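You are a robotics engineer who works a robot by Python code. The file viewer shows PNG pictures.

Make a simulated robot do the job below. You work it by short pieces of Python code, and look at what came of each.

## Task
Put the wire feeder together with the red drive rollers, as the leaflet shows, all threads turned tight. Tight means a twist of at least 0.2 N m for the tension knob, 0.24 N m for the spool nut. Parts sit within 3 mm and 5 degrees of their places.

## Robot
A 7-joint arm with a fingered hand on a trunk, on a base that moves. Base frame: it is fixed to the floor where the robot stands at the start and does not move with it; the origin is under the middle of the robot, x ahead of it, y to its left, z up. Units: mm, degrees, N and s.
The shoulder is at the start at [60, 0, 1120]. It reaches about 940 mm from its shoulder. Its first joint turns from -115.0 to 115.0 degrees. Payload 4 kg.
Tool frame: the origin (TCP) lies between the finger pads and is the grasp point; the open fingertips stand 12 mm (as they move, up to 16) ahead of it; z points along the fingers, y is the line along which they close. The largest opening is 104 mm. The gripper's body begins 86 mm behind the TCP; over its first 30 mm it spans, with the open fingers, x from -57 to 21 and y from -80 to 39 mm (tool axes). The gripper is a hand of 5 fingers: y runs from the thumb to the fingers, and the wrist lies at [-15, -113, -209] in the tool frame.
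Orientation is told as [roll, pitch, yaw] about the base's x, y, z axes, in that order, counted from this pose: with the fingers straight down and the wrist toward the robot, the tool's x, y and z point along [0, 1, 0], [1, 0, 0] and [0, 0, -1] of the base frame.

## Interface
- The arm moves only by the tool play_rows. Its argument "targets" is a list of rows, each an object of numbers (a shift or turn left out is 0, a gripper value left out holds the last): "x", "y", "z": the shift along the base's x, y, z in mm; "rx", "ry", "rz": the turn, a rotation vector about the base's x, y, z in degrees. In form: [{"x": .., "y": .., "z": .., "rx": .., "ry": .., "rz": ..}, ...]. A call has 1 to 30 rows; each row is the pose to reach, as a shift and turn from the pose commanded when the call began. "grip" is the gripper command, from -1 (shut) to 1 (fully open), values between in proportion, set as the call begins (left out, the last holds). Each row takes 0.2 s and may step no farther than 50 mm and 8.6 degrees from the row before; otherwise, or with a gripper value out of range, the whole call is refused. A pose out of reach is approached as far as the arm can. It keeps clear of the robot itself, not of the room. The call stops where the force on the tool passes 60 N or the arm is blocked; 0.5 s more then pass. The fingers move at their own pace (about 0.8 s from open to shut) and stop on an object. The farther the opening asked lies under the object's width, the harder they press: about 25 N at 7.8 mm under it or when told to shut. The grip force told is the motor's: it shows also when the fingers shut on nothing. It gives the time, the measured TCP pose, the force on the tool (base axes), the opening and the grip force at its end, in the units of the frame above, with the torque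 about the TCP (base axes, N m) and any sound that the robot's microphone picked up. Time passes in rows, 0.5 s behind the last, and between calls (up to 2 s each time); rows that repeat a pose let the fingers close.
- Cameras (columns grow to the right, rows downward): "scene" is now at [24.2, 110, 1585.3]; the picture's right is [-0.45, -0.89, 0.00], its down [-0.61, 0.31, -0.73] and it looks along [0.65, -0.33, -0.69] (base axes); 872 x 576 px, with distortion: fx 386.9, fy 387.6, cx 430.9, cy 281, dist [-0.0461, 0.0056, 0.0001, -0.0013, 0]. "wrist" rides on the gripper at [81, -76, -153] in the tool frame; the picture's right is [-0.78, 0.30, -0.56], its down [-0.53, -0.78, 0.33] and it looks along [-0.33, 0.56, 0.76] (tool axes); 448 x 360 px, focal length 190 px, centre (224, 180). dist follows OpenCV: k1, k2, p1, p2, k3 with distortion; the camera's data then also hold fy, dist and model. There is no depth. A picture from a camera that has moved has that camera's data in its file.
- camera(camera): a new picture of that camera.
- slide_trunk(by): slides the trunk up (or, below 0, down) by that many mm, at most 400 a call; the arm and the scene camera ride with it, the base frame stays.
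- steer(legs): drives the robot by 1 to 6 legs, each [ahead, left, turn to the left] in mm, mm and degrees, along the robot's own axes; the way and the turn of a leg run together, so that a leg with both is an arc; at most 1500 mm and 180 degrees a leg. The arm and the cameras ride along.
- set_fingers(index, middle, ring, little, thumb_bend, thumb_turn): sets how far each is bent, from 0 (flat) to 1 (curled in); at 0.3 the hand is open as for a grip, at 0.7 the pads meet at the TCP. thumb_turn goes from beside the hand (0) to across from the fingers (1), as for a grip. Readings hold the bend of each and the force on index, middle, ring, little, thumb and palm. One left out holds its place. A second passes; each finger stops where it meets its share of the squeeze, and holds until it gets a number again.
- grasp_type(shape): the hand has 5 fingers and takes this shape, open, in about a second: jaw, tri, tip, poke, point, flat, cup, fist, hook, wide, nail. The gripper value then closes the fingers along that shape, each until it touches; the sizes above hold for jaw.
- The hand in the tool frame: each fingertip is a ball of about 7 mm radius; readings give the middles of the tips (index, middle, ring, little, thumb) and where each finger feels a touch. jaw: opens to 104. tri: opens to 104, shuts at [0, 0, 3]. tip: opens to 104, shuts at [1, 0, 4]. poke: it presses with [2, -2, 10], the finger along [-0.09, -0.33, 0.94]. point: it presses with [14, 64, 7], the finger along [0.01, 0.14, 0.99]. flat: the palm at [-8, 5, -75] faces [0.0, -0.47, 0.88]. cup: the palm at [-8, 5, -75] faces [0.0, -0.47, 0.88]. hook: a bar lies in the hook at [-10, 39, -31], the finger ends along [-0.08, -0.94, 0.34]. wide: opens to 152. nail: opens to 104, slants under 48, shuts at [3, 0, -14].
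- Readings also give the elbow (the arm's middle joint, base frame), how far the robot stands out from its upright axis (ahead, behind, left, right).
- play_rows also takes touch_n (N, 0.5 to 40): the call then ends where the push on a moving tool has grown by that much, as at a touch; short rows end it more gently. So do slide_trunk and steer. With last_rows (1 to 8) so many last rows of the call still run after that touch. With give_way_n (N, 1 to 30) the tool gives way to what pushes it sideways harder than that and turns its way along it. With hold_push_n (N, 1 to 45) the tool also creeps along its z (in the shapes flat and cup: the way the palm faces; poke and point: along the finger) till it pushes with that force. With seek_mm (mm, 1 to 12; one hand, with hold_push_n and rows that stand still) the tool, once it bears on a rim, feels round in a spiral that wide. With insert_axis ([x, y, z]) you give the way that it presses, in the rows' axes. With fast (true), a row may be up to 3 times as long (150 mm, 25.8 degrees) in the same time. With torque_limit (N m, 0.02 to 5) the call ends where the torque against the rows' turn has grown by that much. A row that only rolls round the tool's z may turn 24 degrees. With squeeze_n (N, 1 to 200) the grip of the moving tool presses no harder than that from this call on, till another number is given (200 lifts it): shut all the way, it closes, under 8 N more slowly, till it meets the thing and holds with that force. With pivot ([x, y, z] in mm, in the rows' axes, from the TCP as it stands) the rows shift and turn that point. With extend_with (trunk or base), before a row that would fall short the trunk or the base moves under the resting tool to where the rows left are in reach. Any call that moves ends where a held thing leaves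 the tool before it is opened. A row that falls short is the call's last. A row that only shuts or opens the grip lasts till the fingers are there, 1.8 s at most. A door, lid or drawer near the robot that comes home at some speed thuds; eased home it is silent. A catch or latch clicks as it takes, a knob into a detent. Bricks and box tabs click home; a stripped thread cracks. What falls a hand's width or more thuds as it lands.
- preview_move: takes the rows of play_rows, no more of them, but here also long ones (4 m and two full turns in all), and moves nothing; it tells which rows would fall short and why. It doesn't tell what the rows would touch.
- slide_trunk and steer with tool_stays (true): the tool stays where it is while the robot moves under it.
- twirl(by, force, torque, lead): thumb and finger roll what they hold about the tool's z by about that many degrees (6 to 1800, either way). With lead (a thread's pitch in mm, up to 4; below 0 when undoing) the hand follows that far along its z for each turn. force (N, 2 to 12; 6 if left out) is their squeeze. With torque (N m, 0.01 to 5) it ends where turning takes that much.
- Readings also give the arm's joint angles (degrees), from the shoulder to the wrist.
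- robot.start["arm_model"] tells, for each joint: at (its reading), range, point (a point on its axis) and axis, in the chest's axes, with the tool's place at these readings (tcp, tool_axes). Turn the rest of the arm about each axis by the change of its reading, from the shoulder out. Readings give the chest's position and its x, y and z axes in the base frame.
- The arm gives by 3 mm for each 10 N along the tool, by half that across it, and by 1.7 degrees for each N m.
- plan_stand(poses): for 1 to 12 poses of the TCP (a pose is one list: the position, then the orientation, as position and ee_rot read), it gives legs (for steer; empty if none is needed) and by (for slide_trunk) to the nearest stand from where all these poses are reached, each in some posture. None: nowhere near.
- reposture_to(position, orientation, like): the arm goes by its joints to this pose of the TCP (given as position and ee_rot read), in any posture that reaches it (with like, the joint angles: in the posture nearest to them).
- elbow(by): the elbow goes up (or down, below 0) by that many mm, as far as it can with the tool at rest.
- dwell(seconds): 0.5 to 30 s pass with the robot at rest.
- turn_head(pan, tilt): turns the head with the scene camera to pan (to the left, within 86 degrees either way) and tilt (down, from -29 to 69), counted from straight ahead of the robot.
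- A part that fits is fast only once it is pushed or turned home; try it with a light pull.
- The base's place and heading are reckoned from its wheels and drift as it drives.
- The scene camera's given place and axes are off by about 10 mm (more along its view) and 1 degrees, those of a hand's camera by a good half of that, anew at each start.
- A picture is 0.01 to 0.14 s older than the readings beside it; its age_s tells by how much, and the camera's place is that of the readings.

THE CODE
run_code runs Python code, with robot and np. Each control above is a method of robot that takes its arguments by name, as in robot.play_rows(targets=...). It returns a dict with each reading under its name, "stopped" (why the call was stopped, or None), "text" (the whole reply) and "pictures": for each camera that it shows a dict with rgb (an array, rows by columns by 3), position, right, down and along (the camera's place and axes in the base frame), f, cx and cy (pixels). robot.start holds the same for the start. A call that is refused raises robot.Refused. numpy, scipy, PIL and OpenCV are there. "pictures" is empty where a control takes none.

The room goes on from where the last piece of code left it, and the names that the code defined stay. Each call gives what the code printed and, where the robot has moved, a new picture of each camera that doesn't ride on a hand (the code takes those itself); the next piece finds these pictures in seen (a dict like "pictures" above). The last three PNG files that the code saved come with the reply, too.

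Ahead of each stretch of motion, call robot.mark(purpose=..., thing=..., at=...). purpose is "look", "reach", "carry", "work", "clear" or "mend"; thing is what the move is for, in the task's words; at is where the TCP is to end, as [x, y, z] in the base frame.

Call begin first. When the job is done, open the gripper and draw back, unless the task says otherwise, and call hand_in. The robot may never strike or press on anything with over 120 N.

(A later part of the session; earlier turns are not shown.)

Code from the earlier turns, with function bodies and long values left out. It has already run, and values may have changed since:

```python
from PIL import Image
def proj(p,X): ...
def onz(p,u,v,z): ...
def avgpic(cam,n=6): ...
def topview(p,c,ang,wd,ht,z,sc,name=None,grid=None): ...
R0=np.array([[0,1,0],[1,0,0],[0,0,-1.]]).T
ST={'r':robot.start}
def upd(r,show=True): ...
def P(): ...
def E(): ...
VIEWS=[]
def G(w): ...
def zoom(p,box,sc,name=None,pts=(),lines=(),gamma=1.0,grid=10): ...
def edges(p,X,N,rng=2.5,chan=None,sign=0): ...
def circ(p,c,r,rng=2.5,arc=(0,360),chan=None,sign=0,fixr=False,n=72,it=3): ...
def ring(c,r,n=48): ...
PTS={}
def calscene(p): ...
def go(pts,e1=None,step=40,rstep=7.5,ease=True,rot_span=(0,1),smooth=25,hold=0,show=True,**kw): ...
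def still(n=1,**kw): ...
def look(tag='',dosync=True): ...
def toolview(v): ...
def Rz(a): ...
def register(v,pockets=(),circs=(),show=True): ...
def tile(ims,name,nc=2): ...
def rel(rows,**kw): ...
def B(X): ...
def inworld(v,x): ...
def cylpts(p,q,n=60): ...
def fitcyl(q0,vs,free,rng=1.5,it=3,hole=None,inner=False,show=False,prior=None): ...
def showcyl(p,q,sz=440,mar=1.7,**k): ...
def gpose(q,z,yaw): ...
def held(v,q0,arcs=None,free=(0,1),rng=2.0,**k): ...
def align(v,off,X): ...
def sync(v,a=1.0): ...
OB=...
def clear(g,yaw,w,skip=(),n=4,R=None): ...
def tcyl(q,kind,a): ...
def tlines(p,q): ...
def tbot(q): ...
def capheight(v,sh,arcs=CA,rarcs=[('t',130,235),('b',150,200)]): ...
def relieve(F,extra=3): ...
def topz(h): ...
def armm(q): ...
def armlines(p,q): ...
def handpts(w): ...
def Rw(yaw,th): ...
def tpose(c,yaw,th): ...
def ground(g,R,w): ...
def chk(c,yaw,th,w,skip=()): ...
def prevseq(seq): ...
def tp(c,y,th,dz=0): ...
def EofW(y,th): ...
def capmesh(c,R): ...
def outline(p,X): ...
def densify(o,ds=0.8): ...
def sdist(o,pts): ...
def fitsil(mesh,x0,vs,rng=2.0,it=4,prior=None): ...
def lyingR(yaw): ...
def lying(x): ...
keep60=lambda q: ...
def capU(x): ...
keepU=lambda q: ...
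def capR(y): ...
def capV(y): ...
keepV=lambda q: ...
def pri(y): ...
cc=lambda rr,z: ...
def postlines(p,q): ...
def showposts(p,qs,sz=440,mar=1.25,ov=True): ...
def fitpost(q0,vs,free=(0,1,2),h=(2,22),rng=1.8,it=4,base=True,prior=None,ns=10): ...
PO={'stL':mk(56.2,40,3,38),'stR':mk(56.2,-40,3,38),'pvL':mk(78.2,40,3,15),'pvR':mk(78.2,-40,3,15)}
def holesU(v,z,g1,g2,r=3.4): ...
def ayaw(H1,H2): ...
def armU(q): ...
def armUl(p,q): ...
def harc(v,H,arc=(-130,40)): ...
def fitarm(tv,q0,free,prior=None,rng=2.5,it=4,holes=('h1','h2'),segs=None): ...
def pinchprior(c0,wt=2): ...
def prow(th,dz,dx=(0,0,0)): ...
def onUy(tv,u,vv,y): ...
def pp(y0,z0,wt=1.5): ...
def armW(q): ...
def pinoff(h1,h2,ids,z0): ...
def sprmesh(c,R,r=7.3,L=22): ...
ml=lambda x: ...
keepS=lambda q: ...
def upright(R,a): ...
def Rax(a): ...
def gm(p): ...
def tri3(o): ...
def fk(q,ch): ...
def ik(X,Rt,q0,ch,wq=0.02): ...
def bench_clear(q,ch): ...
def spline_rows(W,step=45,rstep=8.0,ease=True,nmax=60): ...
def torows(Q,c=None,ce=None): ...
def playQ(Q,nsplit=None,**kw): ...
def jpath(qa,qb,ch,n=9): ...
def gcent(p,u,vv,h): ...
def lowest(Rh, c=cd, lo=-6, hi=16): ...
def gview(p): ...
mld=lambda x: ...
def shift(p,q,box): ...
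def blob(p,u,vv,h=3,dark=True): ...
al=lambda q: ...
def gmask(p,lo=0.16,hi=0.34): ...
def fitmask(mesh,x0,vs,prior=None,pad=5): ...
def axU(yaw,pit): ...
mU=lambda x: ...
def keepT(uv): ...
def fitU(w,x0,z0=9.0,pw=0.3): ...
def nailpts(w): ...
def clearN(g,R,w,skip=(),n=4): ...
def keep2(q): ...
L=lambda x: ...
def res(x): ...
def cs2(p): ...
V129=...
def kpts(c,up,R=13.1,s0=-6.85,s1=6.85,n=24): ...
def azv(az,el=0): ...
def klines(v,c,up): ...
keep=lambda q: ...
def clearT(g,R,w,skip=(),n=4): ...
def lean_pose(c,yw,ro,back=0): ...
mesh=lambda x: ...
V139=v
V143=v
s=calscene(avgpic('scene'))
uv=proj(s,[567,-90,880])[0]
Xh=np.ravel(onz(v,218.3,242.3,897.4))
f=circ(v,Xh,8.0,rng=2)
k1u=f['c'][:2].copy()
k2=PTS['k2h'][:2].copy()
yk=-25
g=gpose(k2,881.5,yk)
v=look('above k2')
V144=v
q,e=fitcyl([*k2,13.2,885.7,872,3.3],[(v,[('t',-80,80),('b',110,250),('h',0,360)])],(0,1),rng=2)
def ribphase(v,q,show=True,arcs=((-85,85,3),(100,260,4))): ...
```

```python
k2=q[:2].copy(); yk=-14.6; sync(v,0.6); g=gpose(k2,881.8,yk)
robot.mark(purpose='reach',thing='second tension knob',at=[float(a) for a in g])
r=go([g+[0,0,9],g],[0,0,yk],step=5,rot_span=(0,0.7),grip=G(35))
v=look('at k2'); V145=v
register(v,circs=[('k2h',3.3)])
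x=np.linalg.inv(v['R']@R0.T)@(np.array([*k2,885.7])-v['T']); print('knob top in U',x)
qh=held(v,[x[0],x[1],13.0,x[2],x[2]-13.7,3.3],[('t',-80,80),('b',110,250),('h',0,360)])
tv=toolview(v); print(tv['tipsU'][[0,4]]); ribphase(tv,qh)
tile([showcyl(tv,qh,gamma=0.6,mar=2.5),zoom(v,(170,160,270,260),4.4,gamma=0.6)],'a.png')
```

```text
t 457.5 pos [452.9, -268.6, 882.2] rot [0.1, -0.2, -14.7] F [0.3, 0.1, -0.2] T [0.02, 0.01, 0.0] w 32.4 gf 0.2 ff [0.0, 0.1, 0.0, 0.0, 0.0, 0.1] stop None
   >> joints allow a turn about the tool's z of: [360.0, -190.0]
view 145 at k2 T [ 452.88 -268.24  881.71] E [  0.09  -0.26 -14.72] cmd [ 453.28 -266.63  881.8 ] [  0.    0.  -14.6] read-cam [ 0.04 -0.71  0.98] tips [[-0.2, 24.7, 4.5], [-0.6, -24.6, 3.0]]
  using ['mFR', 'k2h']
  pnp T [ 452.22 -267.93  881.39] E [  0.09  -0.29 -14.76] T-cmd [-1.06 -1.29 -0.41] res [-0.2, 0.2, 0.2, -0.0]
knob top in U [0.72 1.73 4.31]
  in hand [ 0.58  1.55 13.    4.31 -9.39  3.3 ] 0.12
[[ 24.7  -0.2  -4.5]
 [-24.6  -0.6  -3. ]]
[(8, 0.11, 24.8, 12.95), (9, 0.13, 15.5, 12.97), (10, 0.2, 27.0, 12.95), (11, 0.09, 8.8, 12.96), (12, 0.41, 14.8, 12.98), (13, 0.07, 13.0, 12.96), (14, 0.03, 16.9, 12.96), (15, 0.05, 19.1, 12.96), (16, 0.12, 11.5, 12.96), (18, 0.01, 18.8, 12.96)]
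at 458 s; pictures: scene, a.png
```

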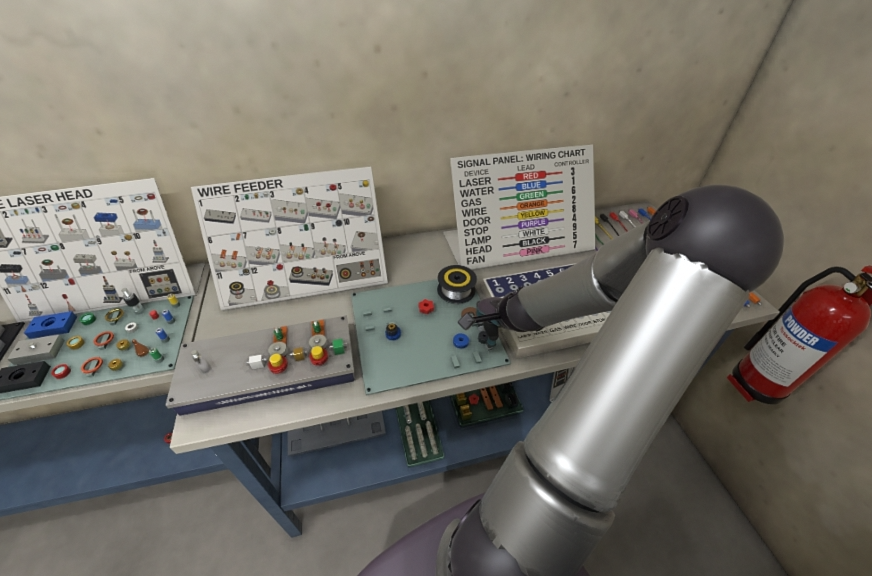

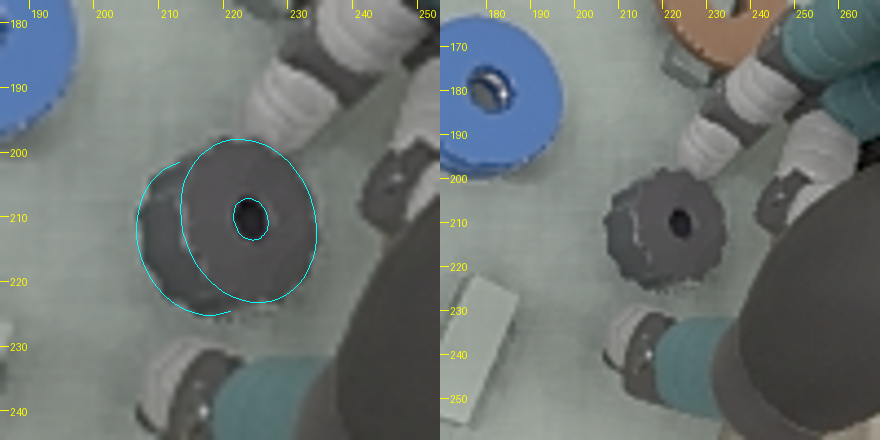

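```python
KA=[('t',-80,80),('b',140,220),('h',0,360)]
dc=Rz(yk)@np.array([1.2,1.4,0.2])
r=rel([dc,dc])
v=look('at k2 b'); qh=held(v,[-0.5,0.2,*qh[2:]],[('t',-80,80),('b',110,250),('h',0,360)])
if abs(qh[1]-0.1)<0.8:
    r=still(3,grip=-1,squeeze_n=4)
    if min(r['finger forces'][0],r['finger forces'][4])<2.5: r=still(2)
    v=look('k2 held'); V147=v; qa=held(v,qh,KA); im1=showcyl(toolview(v),qa,gamma=0.6,mar=2)
    robot.mark(purpose='carry',thing='second tension knob',at=[float(a) for a in ST['C']+[0,0,4]])
    r=rel([[0,0,2],[0,0,4]])
    v=look('k2 lifted'); qb=held(v,qa,KA); im2=showcyl(toolview(v),qb,gamma=0.6,mar=2)
    r=upd(robot.dwell(seconds=2.0))
    v=look('k2 lifted 2'); V149=v; qc=held(v,qb,KA); im3=showcyl(toolview(v),qc,gamma=0.6,mar=2); ribphase(toolview(v),qc)
    tile([im1,im2,im3],'a.png',nc=3)
```

```text
t 458.1 pos [454.0, -266.9, 881.7] rot [0.1, -0.2, -14.7] F [-1.2, -0.4, -0.7] T [-0.04, 0.01, 0.02] w 32.4 gf 0.1 ff [0.1, 0.0, 0.0, 0.0, 0.0, 0.1] stop None
   >> joints allow a turn about the tool's z of: [360.0, -190.0]
view 146 at k2 b T [ 454.1  -266.95  881.2 ] E [  0.1   -0.19 -14.71] cmd [ 454.8  -265.58  882.  ] [  0.    0.  -14.6] read-cam [-0.2   0.11  0.99] tips [[-0.2, 24.7, 4.5], [-0.6, -24.6, 3.0]]
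  in hand [-0.55  0.41 13.    4.31 -9.39  3.3 ] 0.2
t 459.7 pos [454.2, -267.0, 881.7] rot [0.1, -0.2, -14.7] F [0.1, 0.0, 0.1] T [-0.04, 0.0, -0.02] w 19.2 gf 3.5 ff [4.3, 0.0, 0.0, 0.1, 4.3, 0.1] stop None
   >> mean force: [0.15, -0.13, 0.1] | touch: [[-0.3, 12.8, 5.6], -, -, -, [-0.5, -13.6, 3.1]] | joints allow a turn about the tool's z of: [360.0, -190.0]
view 147 k2 held T [ 454.26 -267.01  881.21] E [  0.1   -0.19 -14.7 ] cmd [ 454.8  -265.58  882.  ] [  0.    0.  -14.6] read-cam [-0.11  0.02  0.98] tips [[0.3, 17.3, 5.8], [-1.0, -18.9, 2.9]]
  in hand [-0.6   0.72 13.    4.31 -9.39  3.3 ] 0.21
t 460.5 pos [453.5, -266.8, 886.3] rot [0.1, -0.2, -14.7] F [-0.1, 0.0, 0.0] T [0.02, 0.03, -0.01] w 18.5 gf 3.8 ff [4.1, 0.0, 0.0, 0.0, 4.0, 0.1] stop None
   >> touch: [[-0.4, 10.8, 4.7], -, -, -, [0.0, -14.0, 2.7]] | joints allow a turn about the tool's z of: [360.0, -190.0]
view 148 k2 lifted T [ 453.1  -265.98  885.39] E [  0.13  -0.2  -14.74] cmd [ 454.8  -265.58  886.  ] [  0.    0.  -14.6] read-cam [ 0.8  -1.64  1.82] tips [[0.3, 17.3, 5.8], [0.5, -19.6, 3.1]]
  in hand [-1.25  0.97 13.    4.31 -9.39  3.3 ] 0.19
t 462.5 pos [453.4, -266.8, 886.4] rot [0.1, -0.2, -14.7] F [-0.2, 0.3, -0.8] T [0.0, -0.03, 0.03] w 18.5 gf 3.8 ff [4.1, 0.0, 0.0, 0.0, 4.0, 0.0] stop None
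   >> mean force: [0.04, 0.14, -0.22] | touch: [[-0.1, 11.3, 4.9], -, -, -, [0.0, -14.6, 3.0]]
view 149 k2 lifted 2 T [ 453.05 -266.03  885.49] E [  0.13  -0.19 -14.73] cmd [ 454.8  -265.58  886.  ] [  0.    0.  -14.6] read-cam [ 0.7  -1.55  1.83] tips [[0.3, 17.3, 5.8], [0.5, -19.6, 3.1]]
  in hand [-1.23  0.98 13.    4.31 -9.39  3.3 ] 0.19
[(8, 0.12, 15.5, 12.76), (9, 0.12, 28.5, 12.76), (10, 0.02, 17.1, 12.76), (11, 0.08, 4.6, 12.76), (12, 0.58, 14.8, 12.79), (13, 0.07, 2.1, 12.76), (14, 0.02, 10.4, 12.76), (15, 0.1, 22.6, 12.76), (16, 0.04, 13.1, 12.76), (18, 0.05, 20.0, 12.76)]
at 462 s; pictures: scene, a.png
```

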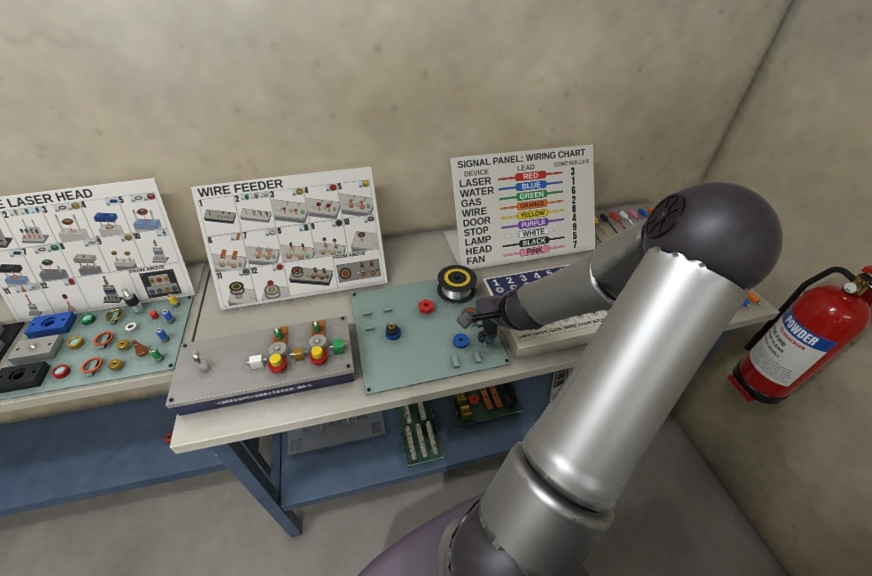

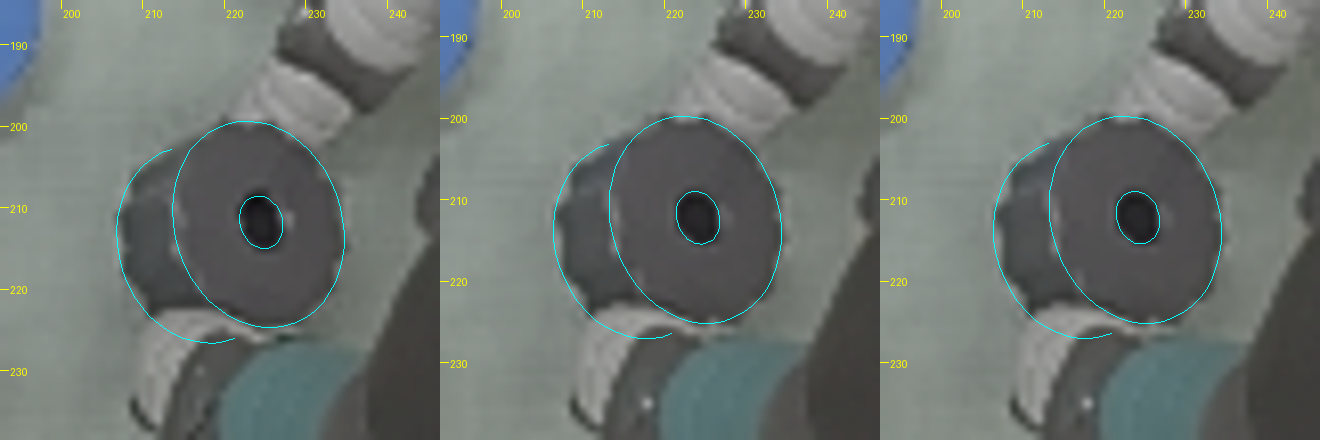

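```python
OB.pop('k2',None); qh=qc
offk=np.array([qc[0],qc[1],-15.3]); X=np.array([*PO['stR'][:2],PO['stR'][3]]); yw=-5
tgt=X-Rz(yw)@offk; p=ST['C']
robot.mark(purpose='carry',thing='second tension knob',at=[float(a) for a in tgt])
r=go([[p[0]+2,p[1]+4,904],[500,-160,908],[535,-60,935],[585,20,982],tgt+[-4,-7,20],tgt+[0,0,14]],[0,0,yw],step=19,rot_span=(0.1,0.9))
print(r['joint angles'])
v=look('k2 over stR'); V150=v
register(v)
qh=held(v,qh,KA)
zoom(v,(0,0,448,360),2.2,'a.png',grid=50)
if not r['stopped']: tile([showposts(v,[PO['stR']],mar=1.6),showcyl(toolview(v),qh,gamma=0.6,mar=2.5)],'b.png')
```

```text
t 469.7 pos [613.7, 64.7, 976.9] rot [-0.3, -0.1, -5.2] F [0.1, -0.3, -0.4] T [-0.03, -0.01, -0.03] w 18.1 gf 3.7 ff [4.2, 0.1, 0.0, 0.0, 4.2, 0.1] stop None
   >> touch: [[-0.3, 11.8, 5.4], -, -, -, [-0.4, -14.3, 3.2]] | joints allow a turn about the tool's z of: [140.0, -170.0]
[-38.7, 37.7, -41.3, 100.7, 50.5, 17.5, -27.7]
view 150 k2 over stR T [613.23  64.51 975.71] E [-0.31 -0.14 -5.19] cmd [614.28  63.81 976.99] [ 0.  0. -5.] read-cam [0.93 0.39 2.37] tips [[0.3, 17.3, 5.8], [0.5, -19.6, 3.1]]
  using ['pFR']
  pnp T [613.1   64.04 975.09] E [-0.33 -0.19 -5.17] T-cmd [-1.18  0.23 -1.9 ] res [0.1, 0.0]
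  in hand [-1.61  0.78 13.    4.31 -9.39  3.3 ] 0.22
at 470 s; pictures: scene, a.png, b.png
```

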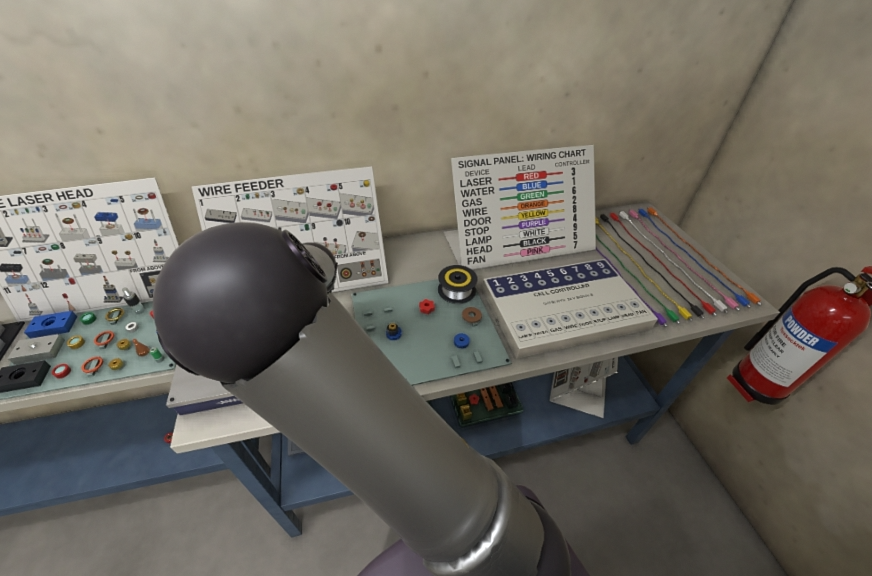

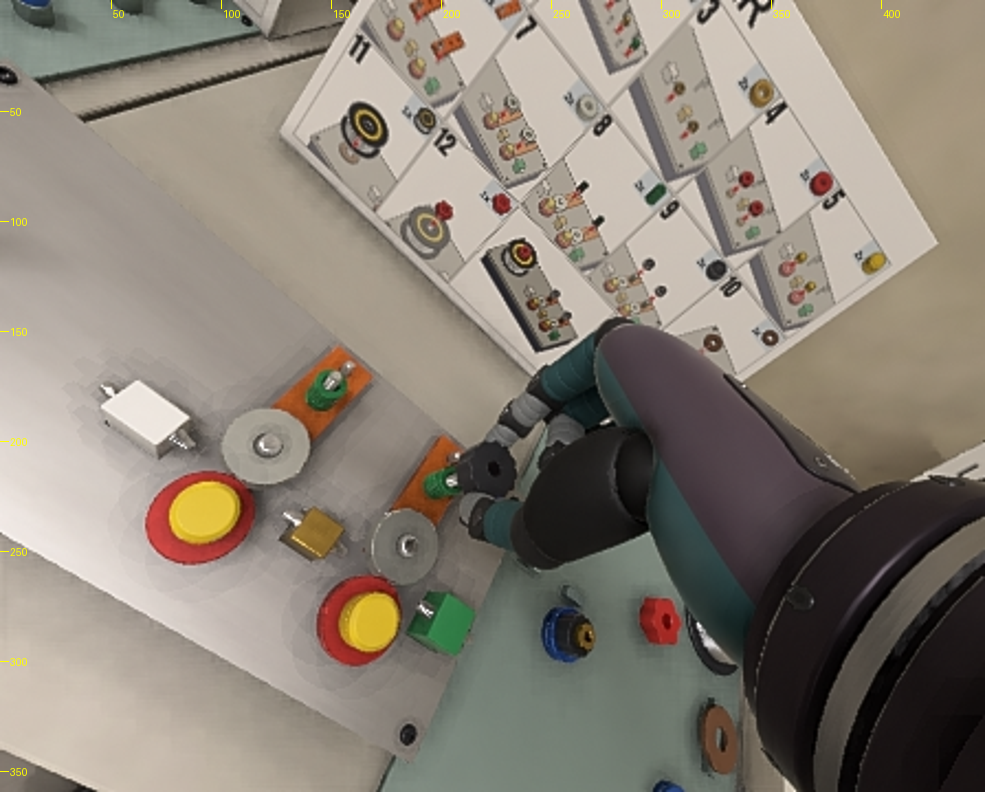

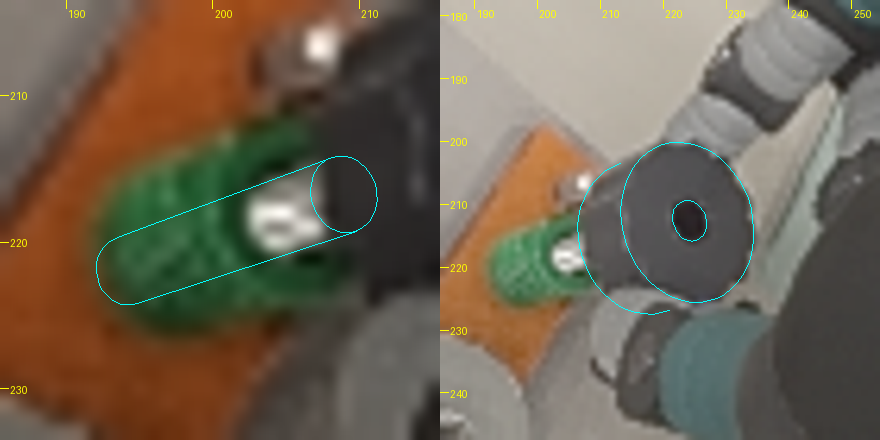

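```python
v=V150; tv=toolview(v)
for k,X,rr in [('capR',[541.0,83.1,946.7],11),('capL',[560.77,160.76,946.7],11),('greyR',[576.56,75.22,929.7],17.8),('greyL',[596.45,153.54,929.7],17.8)]:
    f=circ(v,X,rr,rng=2,arc=(0,360)); print(k,np.round(f['c']-X,2),round(f['r'],2),f['n'])
print('stud fit',fitpost(PO['stR'],[v],free=(0,1),h=(31,35),base=False,prior=lambda q:[(q[0]-PO['stR'][0])/2,(q[1]-PO['stR'][1])/2]))
print('studL fit',fitpost(PO['stL'],[v],free=(0,1),h=(31,36),base=False,prior=lambda q:[(q[0]-PO['stL'][0])/2,(q[1]-PO['stL'][1])/2]))
for w in (V145,V147,V149,V150):
    t_=toolview(w); qa,e1=fitcyl(qh if w is not V145 else [0.58,1.55,*qh[2:]],[(t_,[('t',-80,80),('h',0,360)])],(0,1)); qb,e2=fitcyl(qa,[(t_,[('b',135,225)])],(0,1),prior=lambda q:[(q[0]-qa[0])/3,(q[1]-qa[1])/3])
    print(np.round(qa[:2],2),np.round(qb[:2]-qa[:2],2),e1,e2)
print('hub at',inworld(v,[qh[0],qh[1],-15.3]),'stud',PO['stR'])
```

```text
capR [-0.34  1.02  0.  ] 10.78 67
capL [-0.96 -0.25  0.  ] 10.92 72
greyR [-0.51 -0.36  0.  ] 17.81 60
greyL [-0.98 -0.56  0.  ] 17.47 70
stud fit (array([613.47,  64.95,   3.  , 947.69, 909.69]), 0.1)
studL fit (array([632.97, 142.34,   3.  , 947.69, 909.69]), 0.06)
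[0.56 1.59] [-0.15 -0.82] 0.11 0.27
[-0.64  0.79] [ 0.61 -0.45] 0.2 0.2
[-1.26  1.03] [ 0.82 -0.43] 0.1 0.27
[-1.65  0.79] [ 0.3  -0.23] 0.2 0.16
hub at [611.61  64.87 959.79] stud [613.14  64.9    3.   947.69 909.69]
at 470 s; pictures: none, as the robot has not moved
```

```python
offk=np.array([qh[0]+0.4,qh[1],-15.3]); X=np.array([613.3,64.9,947.7])
t=align(v,offk,X); sync(v,0.6); print(t,ST['C'])
r=go([t+[0,0,4],[t[0],t[1],955.0]],[0,0,yw],step=3.0,ease=False,smooth=0.7,touch_n=2.5,rot_span=(0,0.15))
v=look('k2 on stR'); V151=v; register(v)
qh2=held(v,qh,KA)
print('hub at',inworld(v,[qh2[0],qh2[1],-15.3]))
tile([showposts(v,[PO['stR']],mar=1.6),showcyl(toolview(v),qh2,gamma=0.6,mar=2.5)],'b.png')
```

```text
[614.39  64.11 963.01] [613.57  63.95 975.85]
t 471.8 pos [615.5, 64.1, 959.5] rot [0.1, -0.3, -5.1] F [-0.4, 1.0, 1.1] T [0.01, -0.01, 0.0] w 19.8 gf 3.9 ff [4.5, 0.1, 0.0, 0.1, 4.8, 0.0] stop stopped in row 7: the force on the tool changed by as much as was asked; the commanded pose now lies on the row's line, as far along as the tool got
   >> touch: [[0.3, 10.9, 3.6], -, -, -, [1.8, -14.2, 2.4]] | joints allow a turn about the tool's z of: [150.0, -190.0] | stopped in row 7: the force on the tool changed by as much as was asked; the commanded pose now lies on the row's line, as far along as the tool got
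view 151 k2 on stR T [614.89  63.26 959.5 ] E [ 0.11 -0.34 -5.08] cmd [615.5  64.1 959.5] [ 0.1 -0.3 -5.1] read-cam [1.22 1.68 0.  ] tips [[-0.2, 15.8, 4.3], [1.1, -20.5, 2.5]]
  using ['pFR']
  pnp T [614.43  63.42 959.14] E [ 0.17 -0.38 -5.07] T-cmd [-1.07 -0.68 -0.36] res [-0.2, -0.0]
  in hand [-1.31  1.09 13.    4.31 -9.39  3.3 ] 0.21
hub at [613.33  64.66 943.83]
at 472 s; pictures: scene, b.png
```

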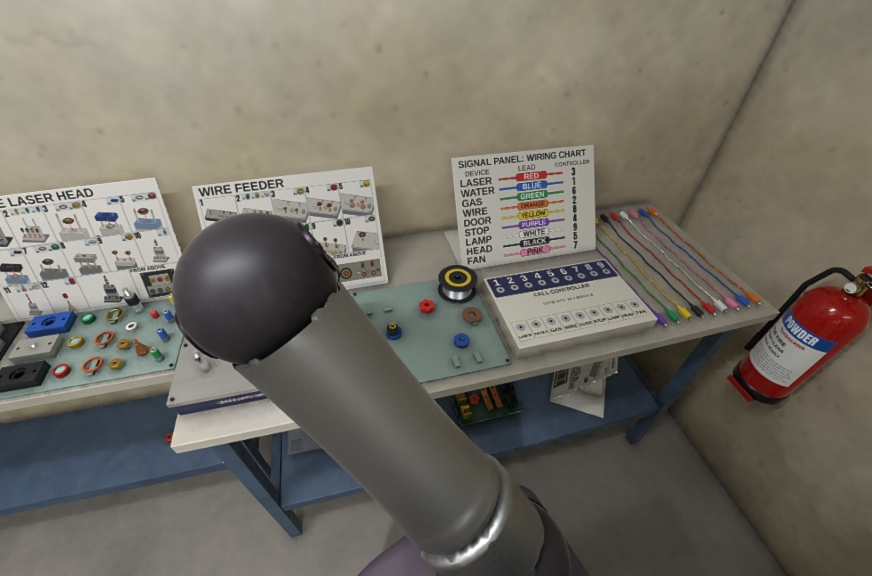

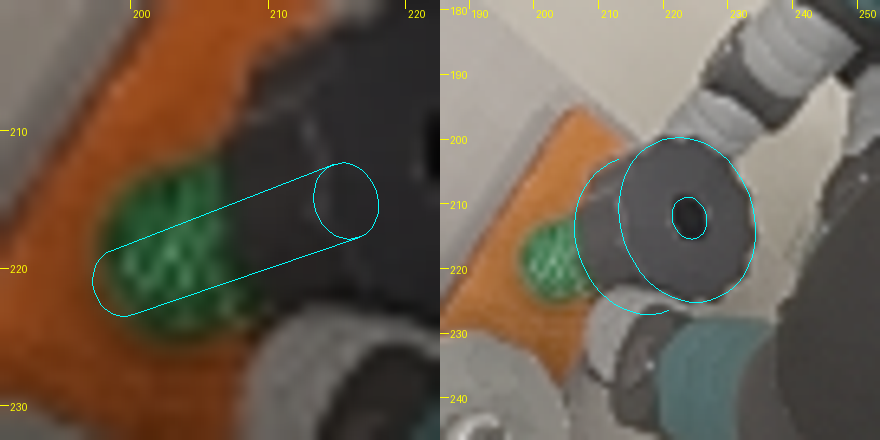

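```python
robot.mark(purpose='work',thing='second tension knob',at=[float(a) for a in P()+[0,0,-4]])
r=upd(robot.twirl(by=360,force=5,torque=0.26,lead=1.0)); ST['C']=P(); ST['CE']=E()
print(r['text'])
v=look('k2 twirl1'); V152=v; register(v)
def knobz(v,X,z0):
    def f(z): 
        q,e=fitcyl([X[0],X[1],13.0,z,z-13.7,3.3],[(v,KA)],(0,1),rng=2.0); return q,e
    q,e=f(z0); 
    # slide along the line of sight till nearest to the stud's axis
    c=v['position']; d=np.array([q[0],q[1],z0])-c; s=((np.array(X[:2])-c[:2])@d[:2])/(d[:2]@d[:2]); Y=c+s*d
    return Y,e
for w in (V151,V152): print(knobz(w,X,w['T'][2]+4.3))
Y,e=knobz(v,X,v['T'][2]+4.3)
tile([showcyl(V151,[613.3,64.7,13,963.5,949.8,3.3],gamma=0.6,mar=2.5),showcyl(v,[Y[0],Y[1],13,Y[2],Y[2]-13.7,3.3],gamma=0.6,mar=2.5)],'b.png')
```

```text
t 492.3 pos [615.7, 63.3, 958.1] rot [0.1, -0.2, -5.3] F [1.3, 0.1, 0.1] T [-0.02, 0.0, -0.04] w 27.5 gf 0.0 ff [0.1, 0.0, 0.0, 0.0, 0.0, 0.0] stop None
   >> fingers rolled: 359.0 | strokes: 10
t: 492.3
position: [615.7, 63.3, 958.1]
ee_rot: [0.1, -0.2, -5.3]
force: [1.3, 0.1, 0.1]
ft_torque: [-0.02, 0.0, -0.04]
width: 27.5
gripper_force: 0.0
shape: tip
bend: [0.59, 0.94, 0.95, 0.96, 0.6, 1.0]
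finger forces: [0.1, 0.0, 0.0, 0.0, 0.0, 0.0]
fingertips: [[8.1, 20.3, 5.6], [-7.9, -4.4, -47.8], [-25.3, -6.3, -55.7], [-35.2, -7.8, -61.6], [-6.5, -21.7, 3.1]]
joint angles: [-34.8, 38.3, -36.2, 101.3, 52.7, 14.1, -30.8]
elbow: [235.6, 124.7, 1392.4]
trunk travel left (down, up): [-699.0, 291.0]
robot x, y, heading: [1.0, 0.9, -0.3]
stands out: [660.0, 276.0, 276.0, 276.0]
chest position: [1.4, 1.5, 1120.4]
chest axes: [[1.0, -0.0001, -0.0015], [0.0001, 1.0, -0.0011], [0.0015, 0.0011, 1.0]]
head pan, tilt: [-27.2, 43.4]
fingers rolled: 359.0
strokes: 10
view 152 k2 twirl1 T [614.72  63.51 958.33] E [ 0.08 -0.27 -5.17] cmd [615.7  63.3 958.1] [ 0.1 -0.2 -5.3] read-cam [ 1.97 -0.42 -0.45] tips [[8.1, 20.3, 5.6], [-6.5, -21.7, 3.1]]
  using ['pFR']
  pnp T [614.12  63.71 958.59] E [ 0.06 -0.32 -5.08] T-cmd [-1.58  0.41  0.49] res [-0.0, 0.0]
(array([613.08,  64.72, 963.63]), 0.21)
(array([613.54,  65.1 , 961.61]), 0.22)
at 492 s; pictures: scene, b.png
```

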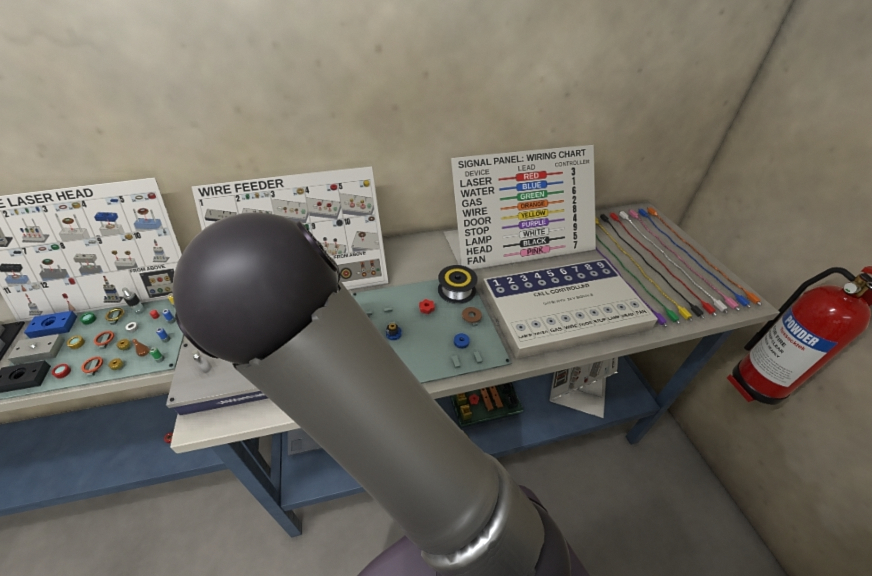

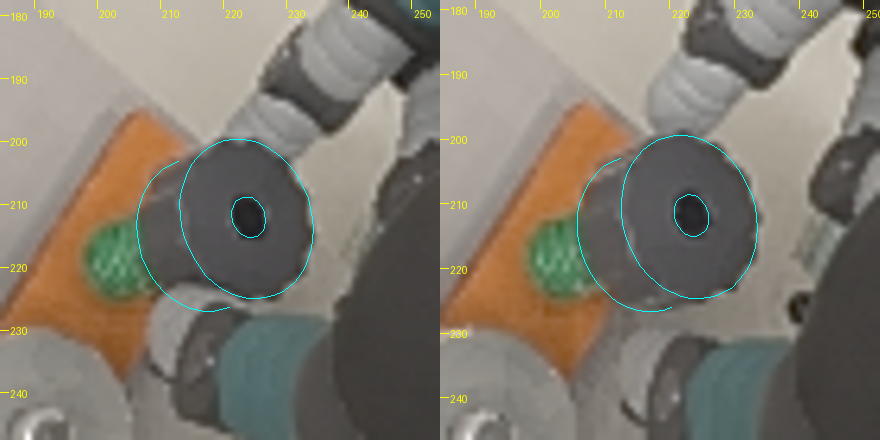

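```python
c_=robot.camera(camera='wrist'); print(c_.get('t'),c_.get('position'),len(VIEWS),ST['r']['t'])
assert len(VIEWS)==153
robot.mark(purpose='work',thing='second tension knob',at=[float(a) for a in P()+[0,0,-3]])
r=upd(robot.twirl(by=900,force=6,torque=0.26,lead=1.7)); ST['C']=P(); ST['CE']=E()
v=look('k2 twirl2'); V153=v; register(v)
X=np.array([613.3,64.9,947.7]); Y,e=knobz(v,X,v['T'][2]+3.5); print(Y,e)
tile([showcyl(v,[Y[0],Y[1],13,Y[2],Y[2]-13.7,3.3],gamma=0.6,mar=2.5),zoom(v,(120,120,300,300),2.4,gamma=0.7,grid=50)],'b.png')
```

```text
None None 153 492.3
t 578.2 pos [626.2, 49.7, 955.6] rot [0.1, -0.2, 14.8] F [0.0, 0.1, -0.3] T [0.02, 0.01, 0.02] w 42.3 gf 0.0 ff [0.0, 0.0, 0.0, 0.0, 0.0, 0.0] stop it turns too hard, or the strokes slip, at about 0.22 N m
   >> fingers rolled: 761.0 | strokes: 20 | stopped: it turns too hard, or the strokes slip, at about 0.22 N m
view 153 k2 twirl2 T [626.28  49.32 955.84] E [ 0.14 -0.2  14.76] cmd [626.2  49.7 955.6] [ 0.1 -0.2 14.8] read-cam [-0.16  0.77 -0.48] tips [[-0.5, 29.2, 3.4], [0.0, -30.4, 2.1]]
  using ['pFR']
  pnp T [625.98  49.85 955.7 ] E [ 0.2  -0.2  14.73] T-cmd [-0.22  0.15  0.1 ] res [-0.2, -0.1]
[613.5  65.3 959.2] 0.19
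at 578 s; pictures: scene, b.png
```

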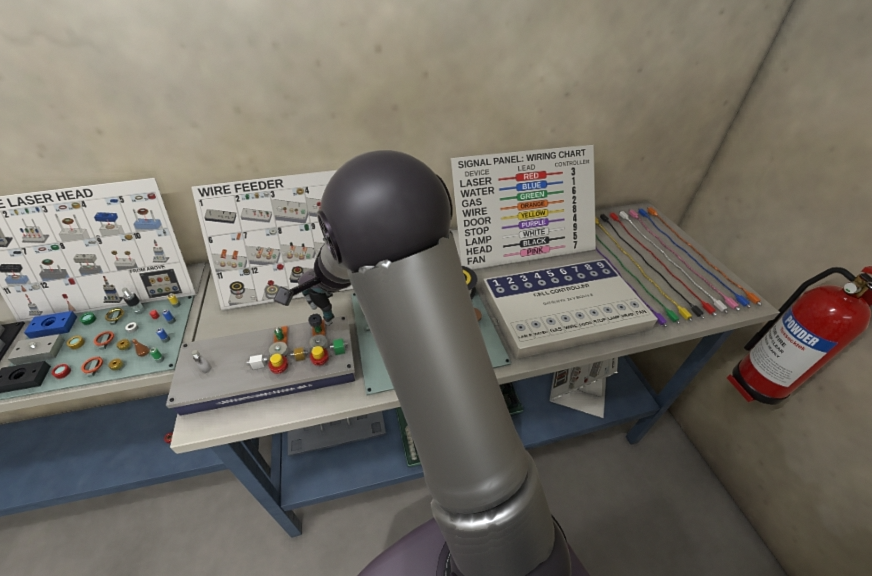

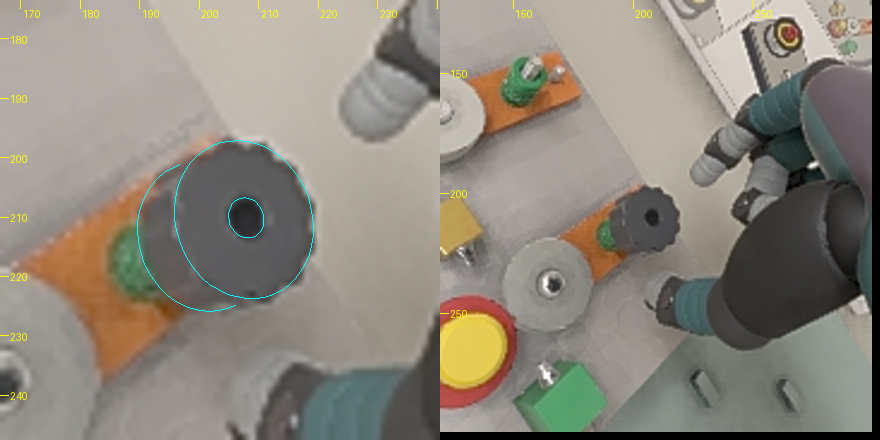

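```python
v=V153
qk=[Y[0],Y[1],13,Y[2],Y[2]-13.7,3.3]
A,D,o=ribphase(v,qk); ph=[x for x in o if x[0]==12][0][2]
yt=ph+15+30*np.round((15-ph-15)/30); print('rib phase',ph,'yaw',yt)
XR=np.array([613.4,65.1]); gt=np.array([*XR,956.0])-Rz(yt)@np.array([-0.8,0.0,0])
robot.mark(purpose='reach',thing='second tension knob',at=[float(a) for a in gt])
upd(robot.grasp_type(shape='tri')); sync(v,0.6)
r=go([gt],[0,0,yt],step=7,grip=G(48))
v=look('tri at k2'); V154=v; register(v)
x=np.linalg.inv(v['R']@R0.T)@(np.array([*XR,959.2])-v['T']); print('knob top in U',x)
qh=held(v,[x[0],x[1],13.0,x[2],x[2]-13.7,3.3],[('t',-80,80),('b',110,250),('h',0,360)])
tv=toolview(v); print(tv['tipsU'][[0,1,4]]); ribphase(tv,qh)
tile([showcyl(tv,qh,gamma=0.6,mar=2.5),zoom(v,(120,120,300,300),2.4,gamma=0.7,grid=50)],'a.png')
```

```text
[(8, 0.17, 33.2, 13.1), (9, 0.17, 7.6, 13.1), (10, 0.08, 28.6, 13.11), (11, 0.14, 21.1, 13.1), (12, 0.44, 25.0, 13.11), (13, 0.2, 17.1, 13.11), (14, 0.11, 2.1, 13.11), (15, 0.11, 9.5, 13.1), (16, 0.2, 20.1, 13.11), (18, 0.03, 15.2, 13.11)]
rib phase 25.0 yaw 10.0
t 579.1 pos [626.1, 49.7, 955.3] rot [0.1, -0.1, 14.7] F [-0.4, -0.4, -0.2] T [0.03, -0.02, 0.02] w 94.7 gf 0.0 ff [0.1, 0.0, 0.0, 0.0, 0.0, 0.0] stop None
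t 580.8 pos [613.7, 64.9, 955.1] rot [-0.3, 0.1, 10.1] F [-0.3, -0.1, -0.7] T [0.0, 0.01, 0.02] w 46.8 gf 0.0 ff [0.0, 0.1, 0.0, 0.0, 0.0, 0.0] stop None
   >> joints allow a turn about the tool's z of: [170.0, -170.0]
view 154 tri at k2 T [614.04  65.21 954.78] E [-0.31  0.06 10.15] cmd [614.19  65.24 956.  ] [ 0.  0. 10.] read-cam [-0.68 -0.63  0.64] tips [[9.5, 30.1, 3.5], [0.1, -30.8, 2.5]]
  using ['pFR']
  pnp T [614.04  65.65 954.51] E [-0.3   0.04 10.17] T-cmd [-0.14  0.41 -1.49] res [-0.1, 0.0]
knob top in U [-0.73 -0.46  4.68]
  in hand [-0.66 -0.46 13.    4.68 -9.02  3.3 ] 0.2
[[ 30.1   9.5  -3.5]
 [ 30.8  -9.2  -4.4]
 [-30.8   0.1  -2.5]]
[(8, 0.21, 19.3, 13.05), (9, 0.12, 29.8, 13.06), (10, 0.04, 30.2, 13.06), (11, 0.11, 14.6, 13.06), (12, 0.54, 14.1, 13.09), (13, 0.06, 6.4, 13.06), (14, 0.03, 22.5, 13.06), (15, 0.06, 9.2, 13.06), (16, 0.11, 14.7, 13.06), (18, 0.06, 11.0, 13.06)]
at 581 s; pictures: scene, a.png
```

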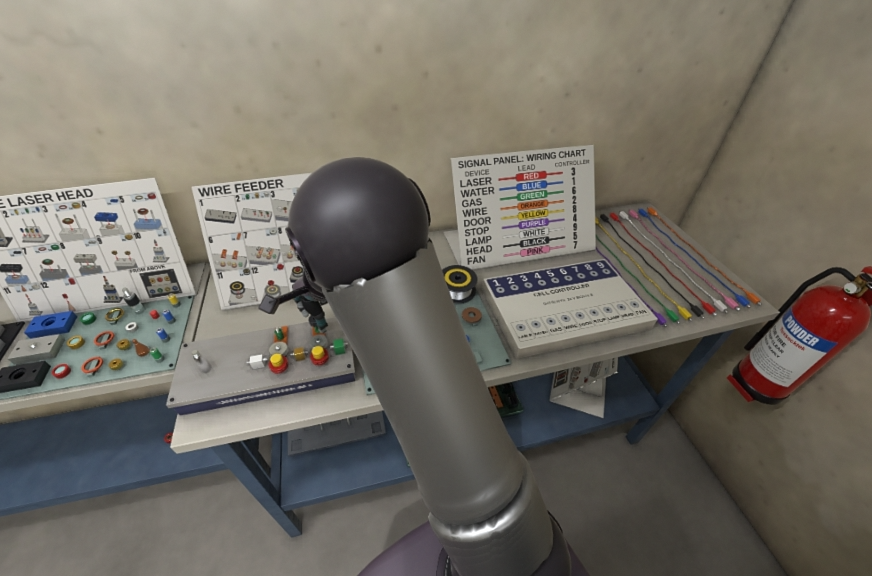

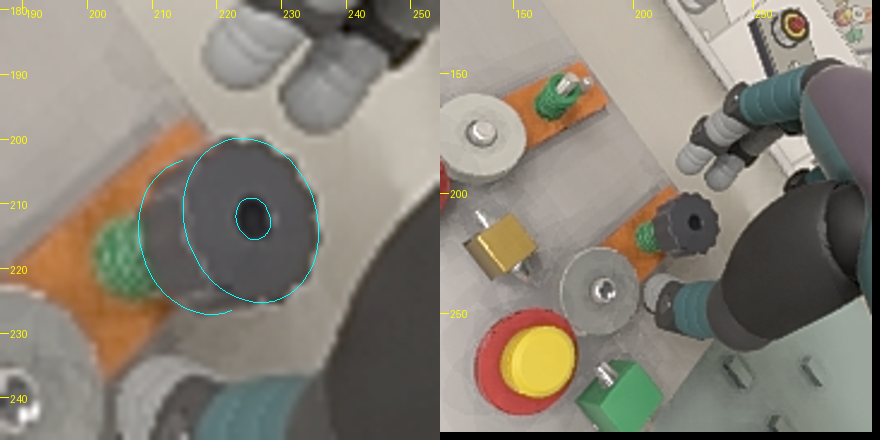

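```python
def tz(r,Xa):
    p=np.array(r['position']); F=np.array(r['force']); d=(p[:2]-np.array(Xa[:2]))/1000
    return r['ft_torque'][2]+d[0]*F[1]-d[1]*F[0]
def wturn(Xa,ang,step,lim,**kw):
    n=int(np.ceil(ang/step)); pv=[float(Xa[0]-P()[0]),float(Xa[1]-P()[1]),0.0]
    pv=[float(np.clip(a,-2,2)) for a in pv]
    r=upd(robot.play_rows(targets=[dict(rz=-ang*(i+1)/n) for i in range(n)],torque_limit=lim,pivot=pv,**kw))
    ST['C']=P(); ST['CE']=E(); print('   Tz about axis',round(tz(r,Xa),3),r['fingertips'][0],r['fingertips'][1],r['fingertips'][4]); return r
robot.mark(purpose='work',thing='second tension knob',at=[float(a) for a in P()])
r=rel([[0,0,1],[0,0,1],[0,0,1],[0,0,1]],grip=-1,squeeze_n=20)
print(r['fingertips'])
if r['finger forces'][4]<12: r=still(2); print(r['fingertips'])
r=wturn(XR,40,4,0.27)
v=look('k2 wrist'); V155=v; register(v)
Y,e=knobz(v,X,959.2); print(Y,e); ribphase(v,[Y[0],Y[1],13,Y[2],Y[2]-13.7,3.3],arcs=((-40,40,3),(140,220,4)))
tile([showcyl(v,[Y[0],Y[1],13,Y[2],Y[2]-13.7,3.3],gamma=0.6,mar=2.2),zoom(v,(120,120,300,300),2.4,gamma=0.7,grid=50)],'a.png')
```

```text
t 582.3 pos [614.4, 65.6, 956.4] rot [-0.3, 0.1, 10.1] F [1.3, -1.0, 1.0] T [-0.03, -0.01, -0.02] w 17.5 gf 20.6 ff [4.0, 2.8, 0.0, 0.0, 6.5, 0.0] stop None
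   >> mean force: [0.37, -0.03, 0.17] | touch: [[8.0, 10.3, 5.3], [-7.6, 9.3, 4.0], -, -, [-0.5, -14.4, 2.9]] | joints allow a turn about the tool's z of: [160.0, -170.0]
[[8.9, 14.7, 5.7], [-8.4, 15.1, 3.7], [-25.2, -7.3, -56.1], [-36.1, -8.3, -62.1], [-0.1, -19.8, 2.1]]
t 582.9 pos [614.2, 65.5, 956.1] rot [-0.3, 0.0, 10.4] F [-1.0, -0.8, 0.1] T [-0.01, -0.03, 0.02] w 15.8 gf 20.0 ff [11.1, 10.3, 0.0, 0.0, 19.8, 0.1] stop None
   >> mean force: [-0.16, -0.3, -0.1] | touch: [[7.0, 10.5, 3.8], [-7.5, 10.3, 4.3], -, -, [-0.1, -14.7, 3.0]] | joints allow a turn about the tool's z of: [160.0, -170.0]
[[8.1, 14.8, 4.1], [-7.7, 14.3, 4.2], [-25.3, -7.1, -61.9], [-35.6, -8.4, -66.7], [-0.7, -18.7, 3.1]]
t 586.5 pos [614.2, 65.6, 955.9] rot [-0.4, 0.2, -29.6] F [-0.6, 2.2, 1.1] T [0.0, 0.02, 0.26] w 14.8 gf 20.0 ff [13.6, 10.8, 0.1, 0.0, 20.9, 0.0] stop None
   >> touch: [[8.8, 9.9, 4.2], [-4.8, 12.1, 4.0], -, -, [1.2, -13.9, 3.3]] | joints allow a turn about the tool's z of: [120.0, -210.0]
   Tz about axis 0.262 [9.3, 12.0, 3.3] [-6.5, 15.2, 4.1] [0.8, -19.5, 2.9]
view 155 k2 wrist T [614.33  65.9  955.65] E [ -0.35   0.15 -29.6 ] cmd [614.2  65.6 955.9] [ -0.4   0.2 -29.6] read-cam [-0.26 -0.61  0.49] tips [[9.3, 12.0, 3.3], [0.8, -19.5, 2.9]]
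  using ['mFL', 'mBL', 'pFR', 'pBR']
  pnp T [614.46  65.77 955.51] E [ -0.34   0.11 -29.59] T-cmd [ 0.26  0.17 -0.39] res [0.0, -0.1, -0.1, 0.0, 0.0, -0.1, 0.1, 0.2]
[613.4   64.92 959.52] 0.23
[(8, 0.14, 13.7, 12.71), (9, 0.21, 29.0, 12.69), (10, 0.2, 25.9, 12.68), (11, 0.23, 12.2, 12.69), (12, 0.28, 6.5, 12.68), (13, 0.11, 0.6, 12.69), (14, 0.26, 20.2, 12.69), (15, 0.08, 1.3, 12.69), (16, 0.14, 11.7, 12.7), (18, 0.21, 4.8, 12.69)]
at 587 s; pictures: scene, a.png
```

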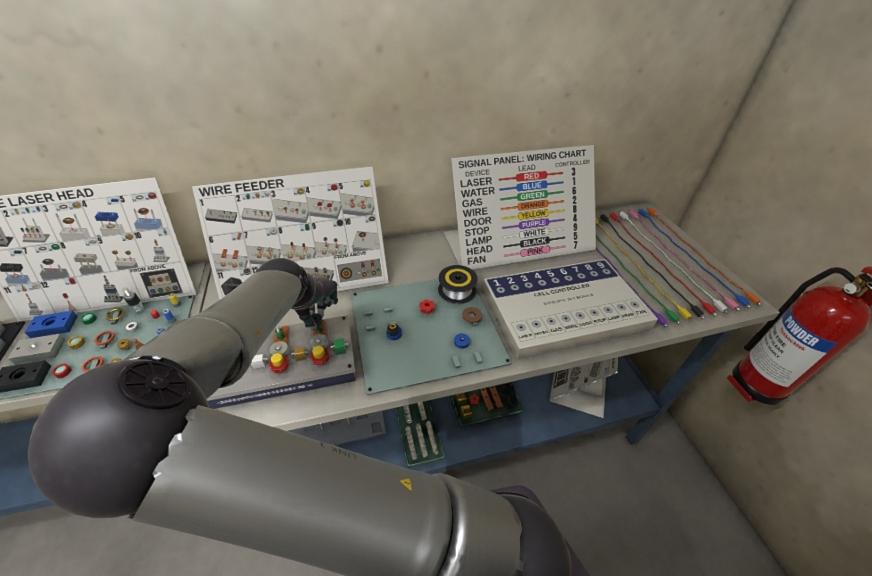

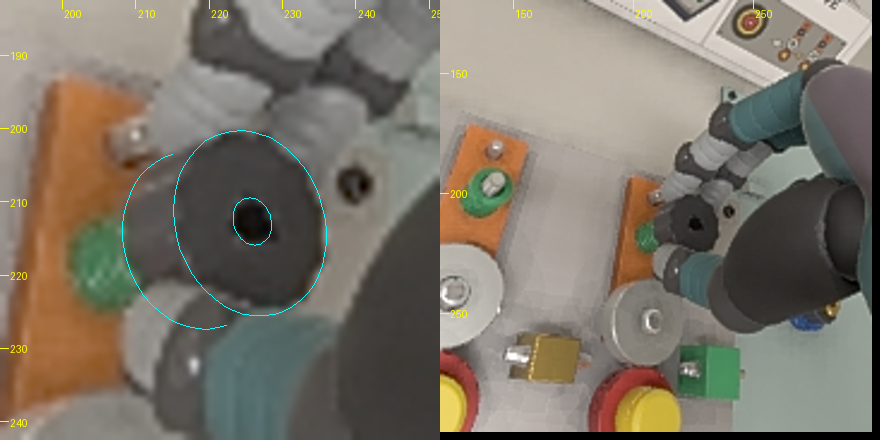

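```python
ts=[]
for i in range(3):
    r=robot.dwell(seconds=0.5); ts.append(tz(r,XR)); print(r['ft_torque'],r['force'],r['finger forces'])
ST['r']=r; print(np.round(ts,3),np.mean(ts),r['joint angles'],r['elbow'])
```

```text
[0.01, -0.02, 0.28] [0.9, 2.2, 0.1] [13.6, 10.8, 0.0, 0.0, 20.8, 0.0]
[0.01, 0.01, 0.29] [-0.2, 2.4, 0.0] [13.4, 10.9, 0.0, 0.1, 20.9, 0.0]
[-0.01, -0.04, 0.28] [-0.2, 2.8, -0.6] [13.5, 10.8, 0.0, 0.0, 20.9, 0.0]
[0.28 0.29 0.28] 0.28522333333333355 [-55.6, 54.8, -62.9, 97.1, 46.4, 27.4, 11.2] [220.3, 233.8, 1319.7]
at 588 s; pictures: scene
```

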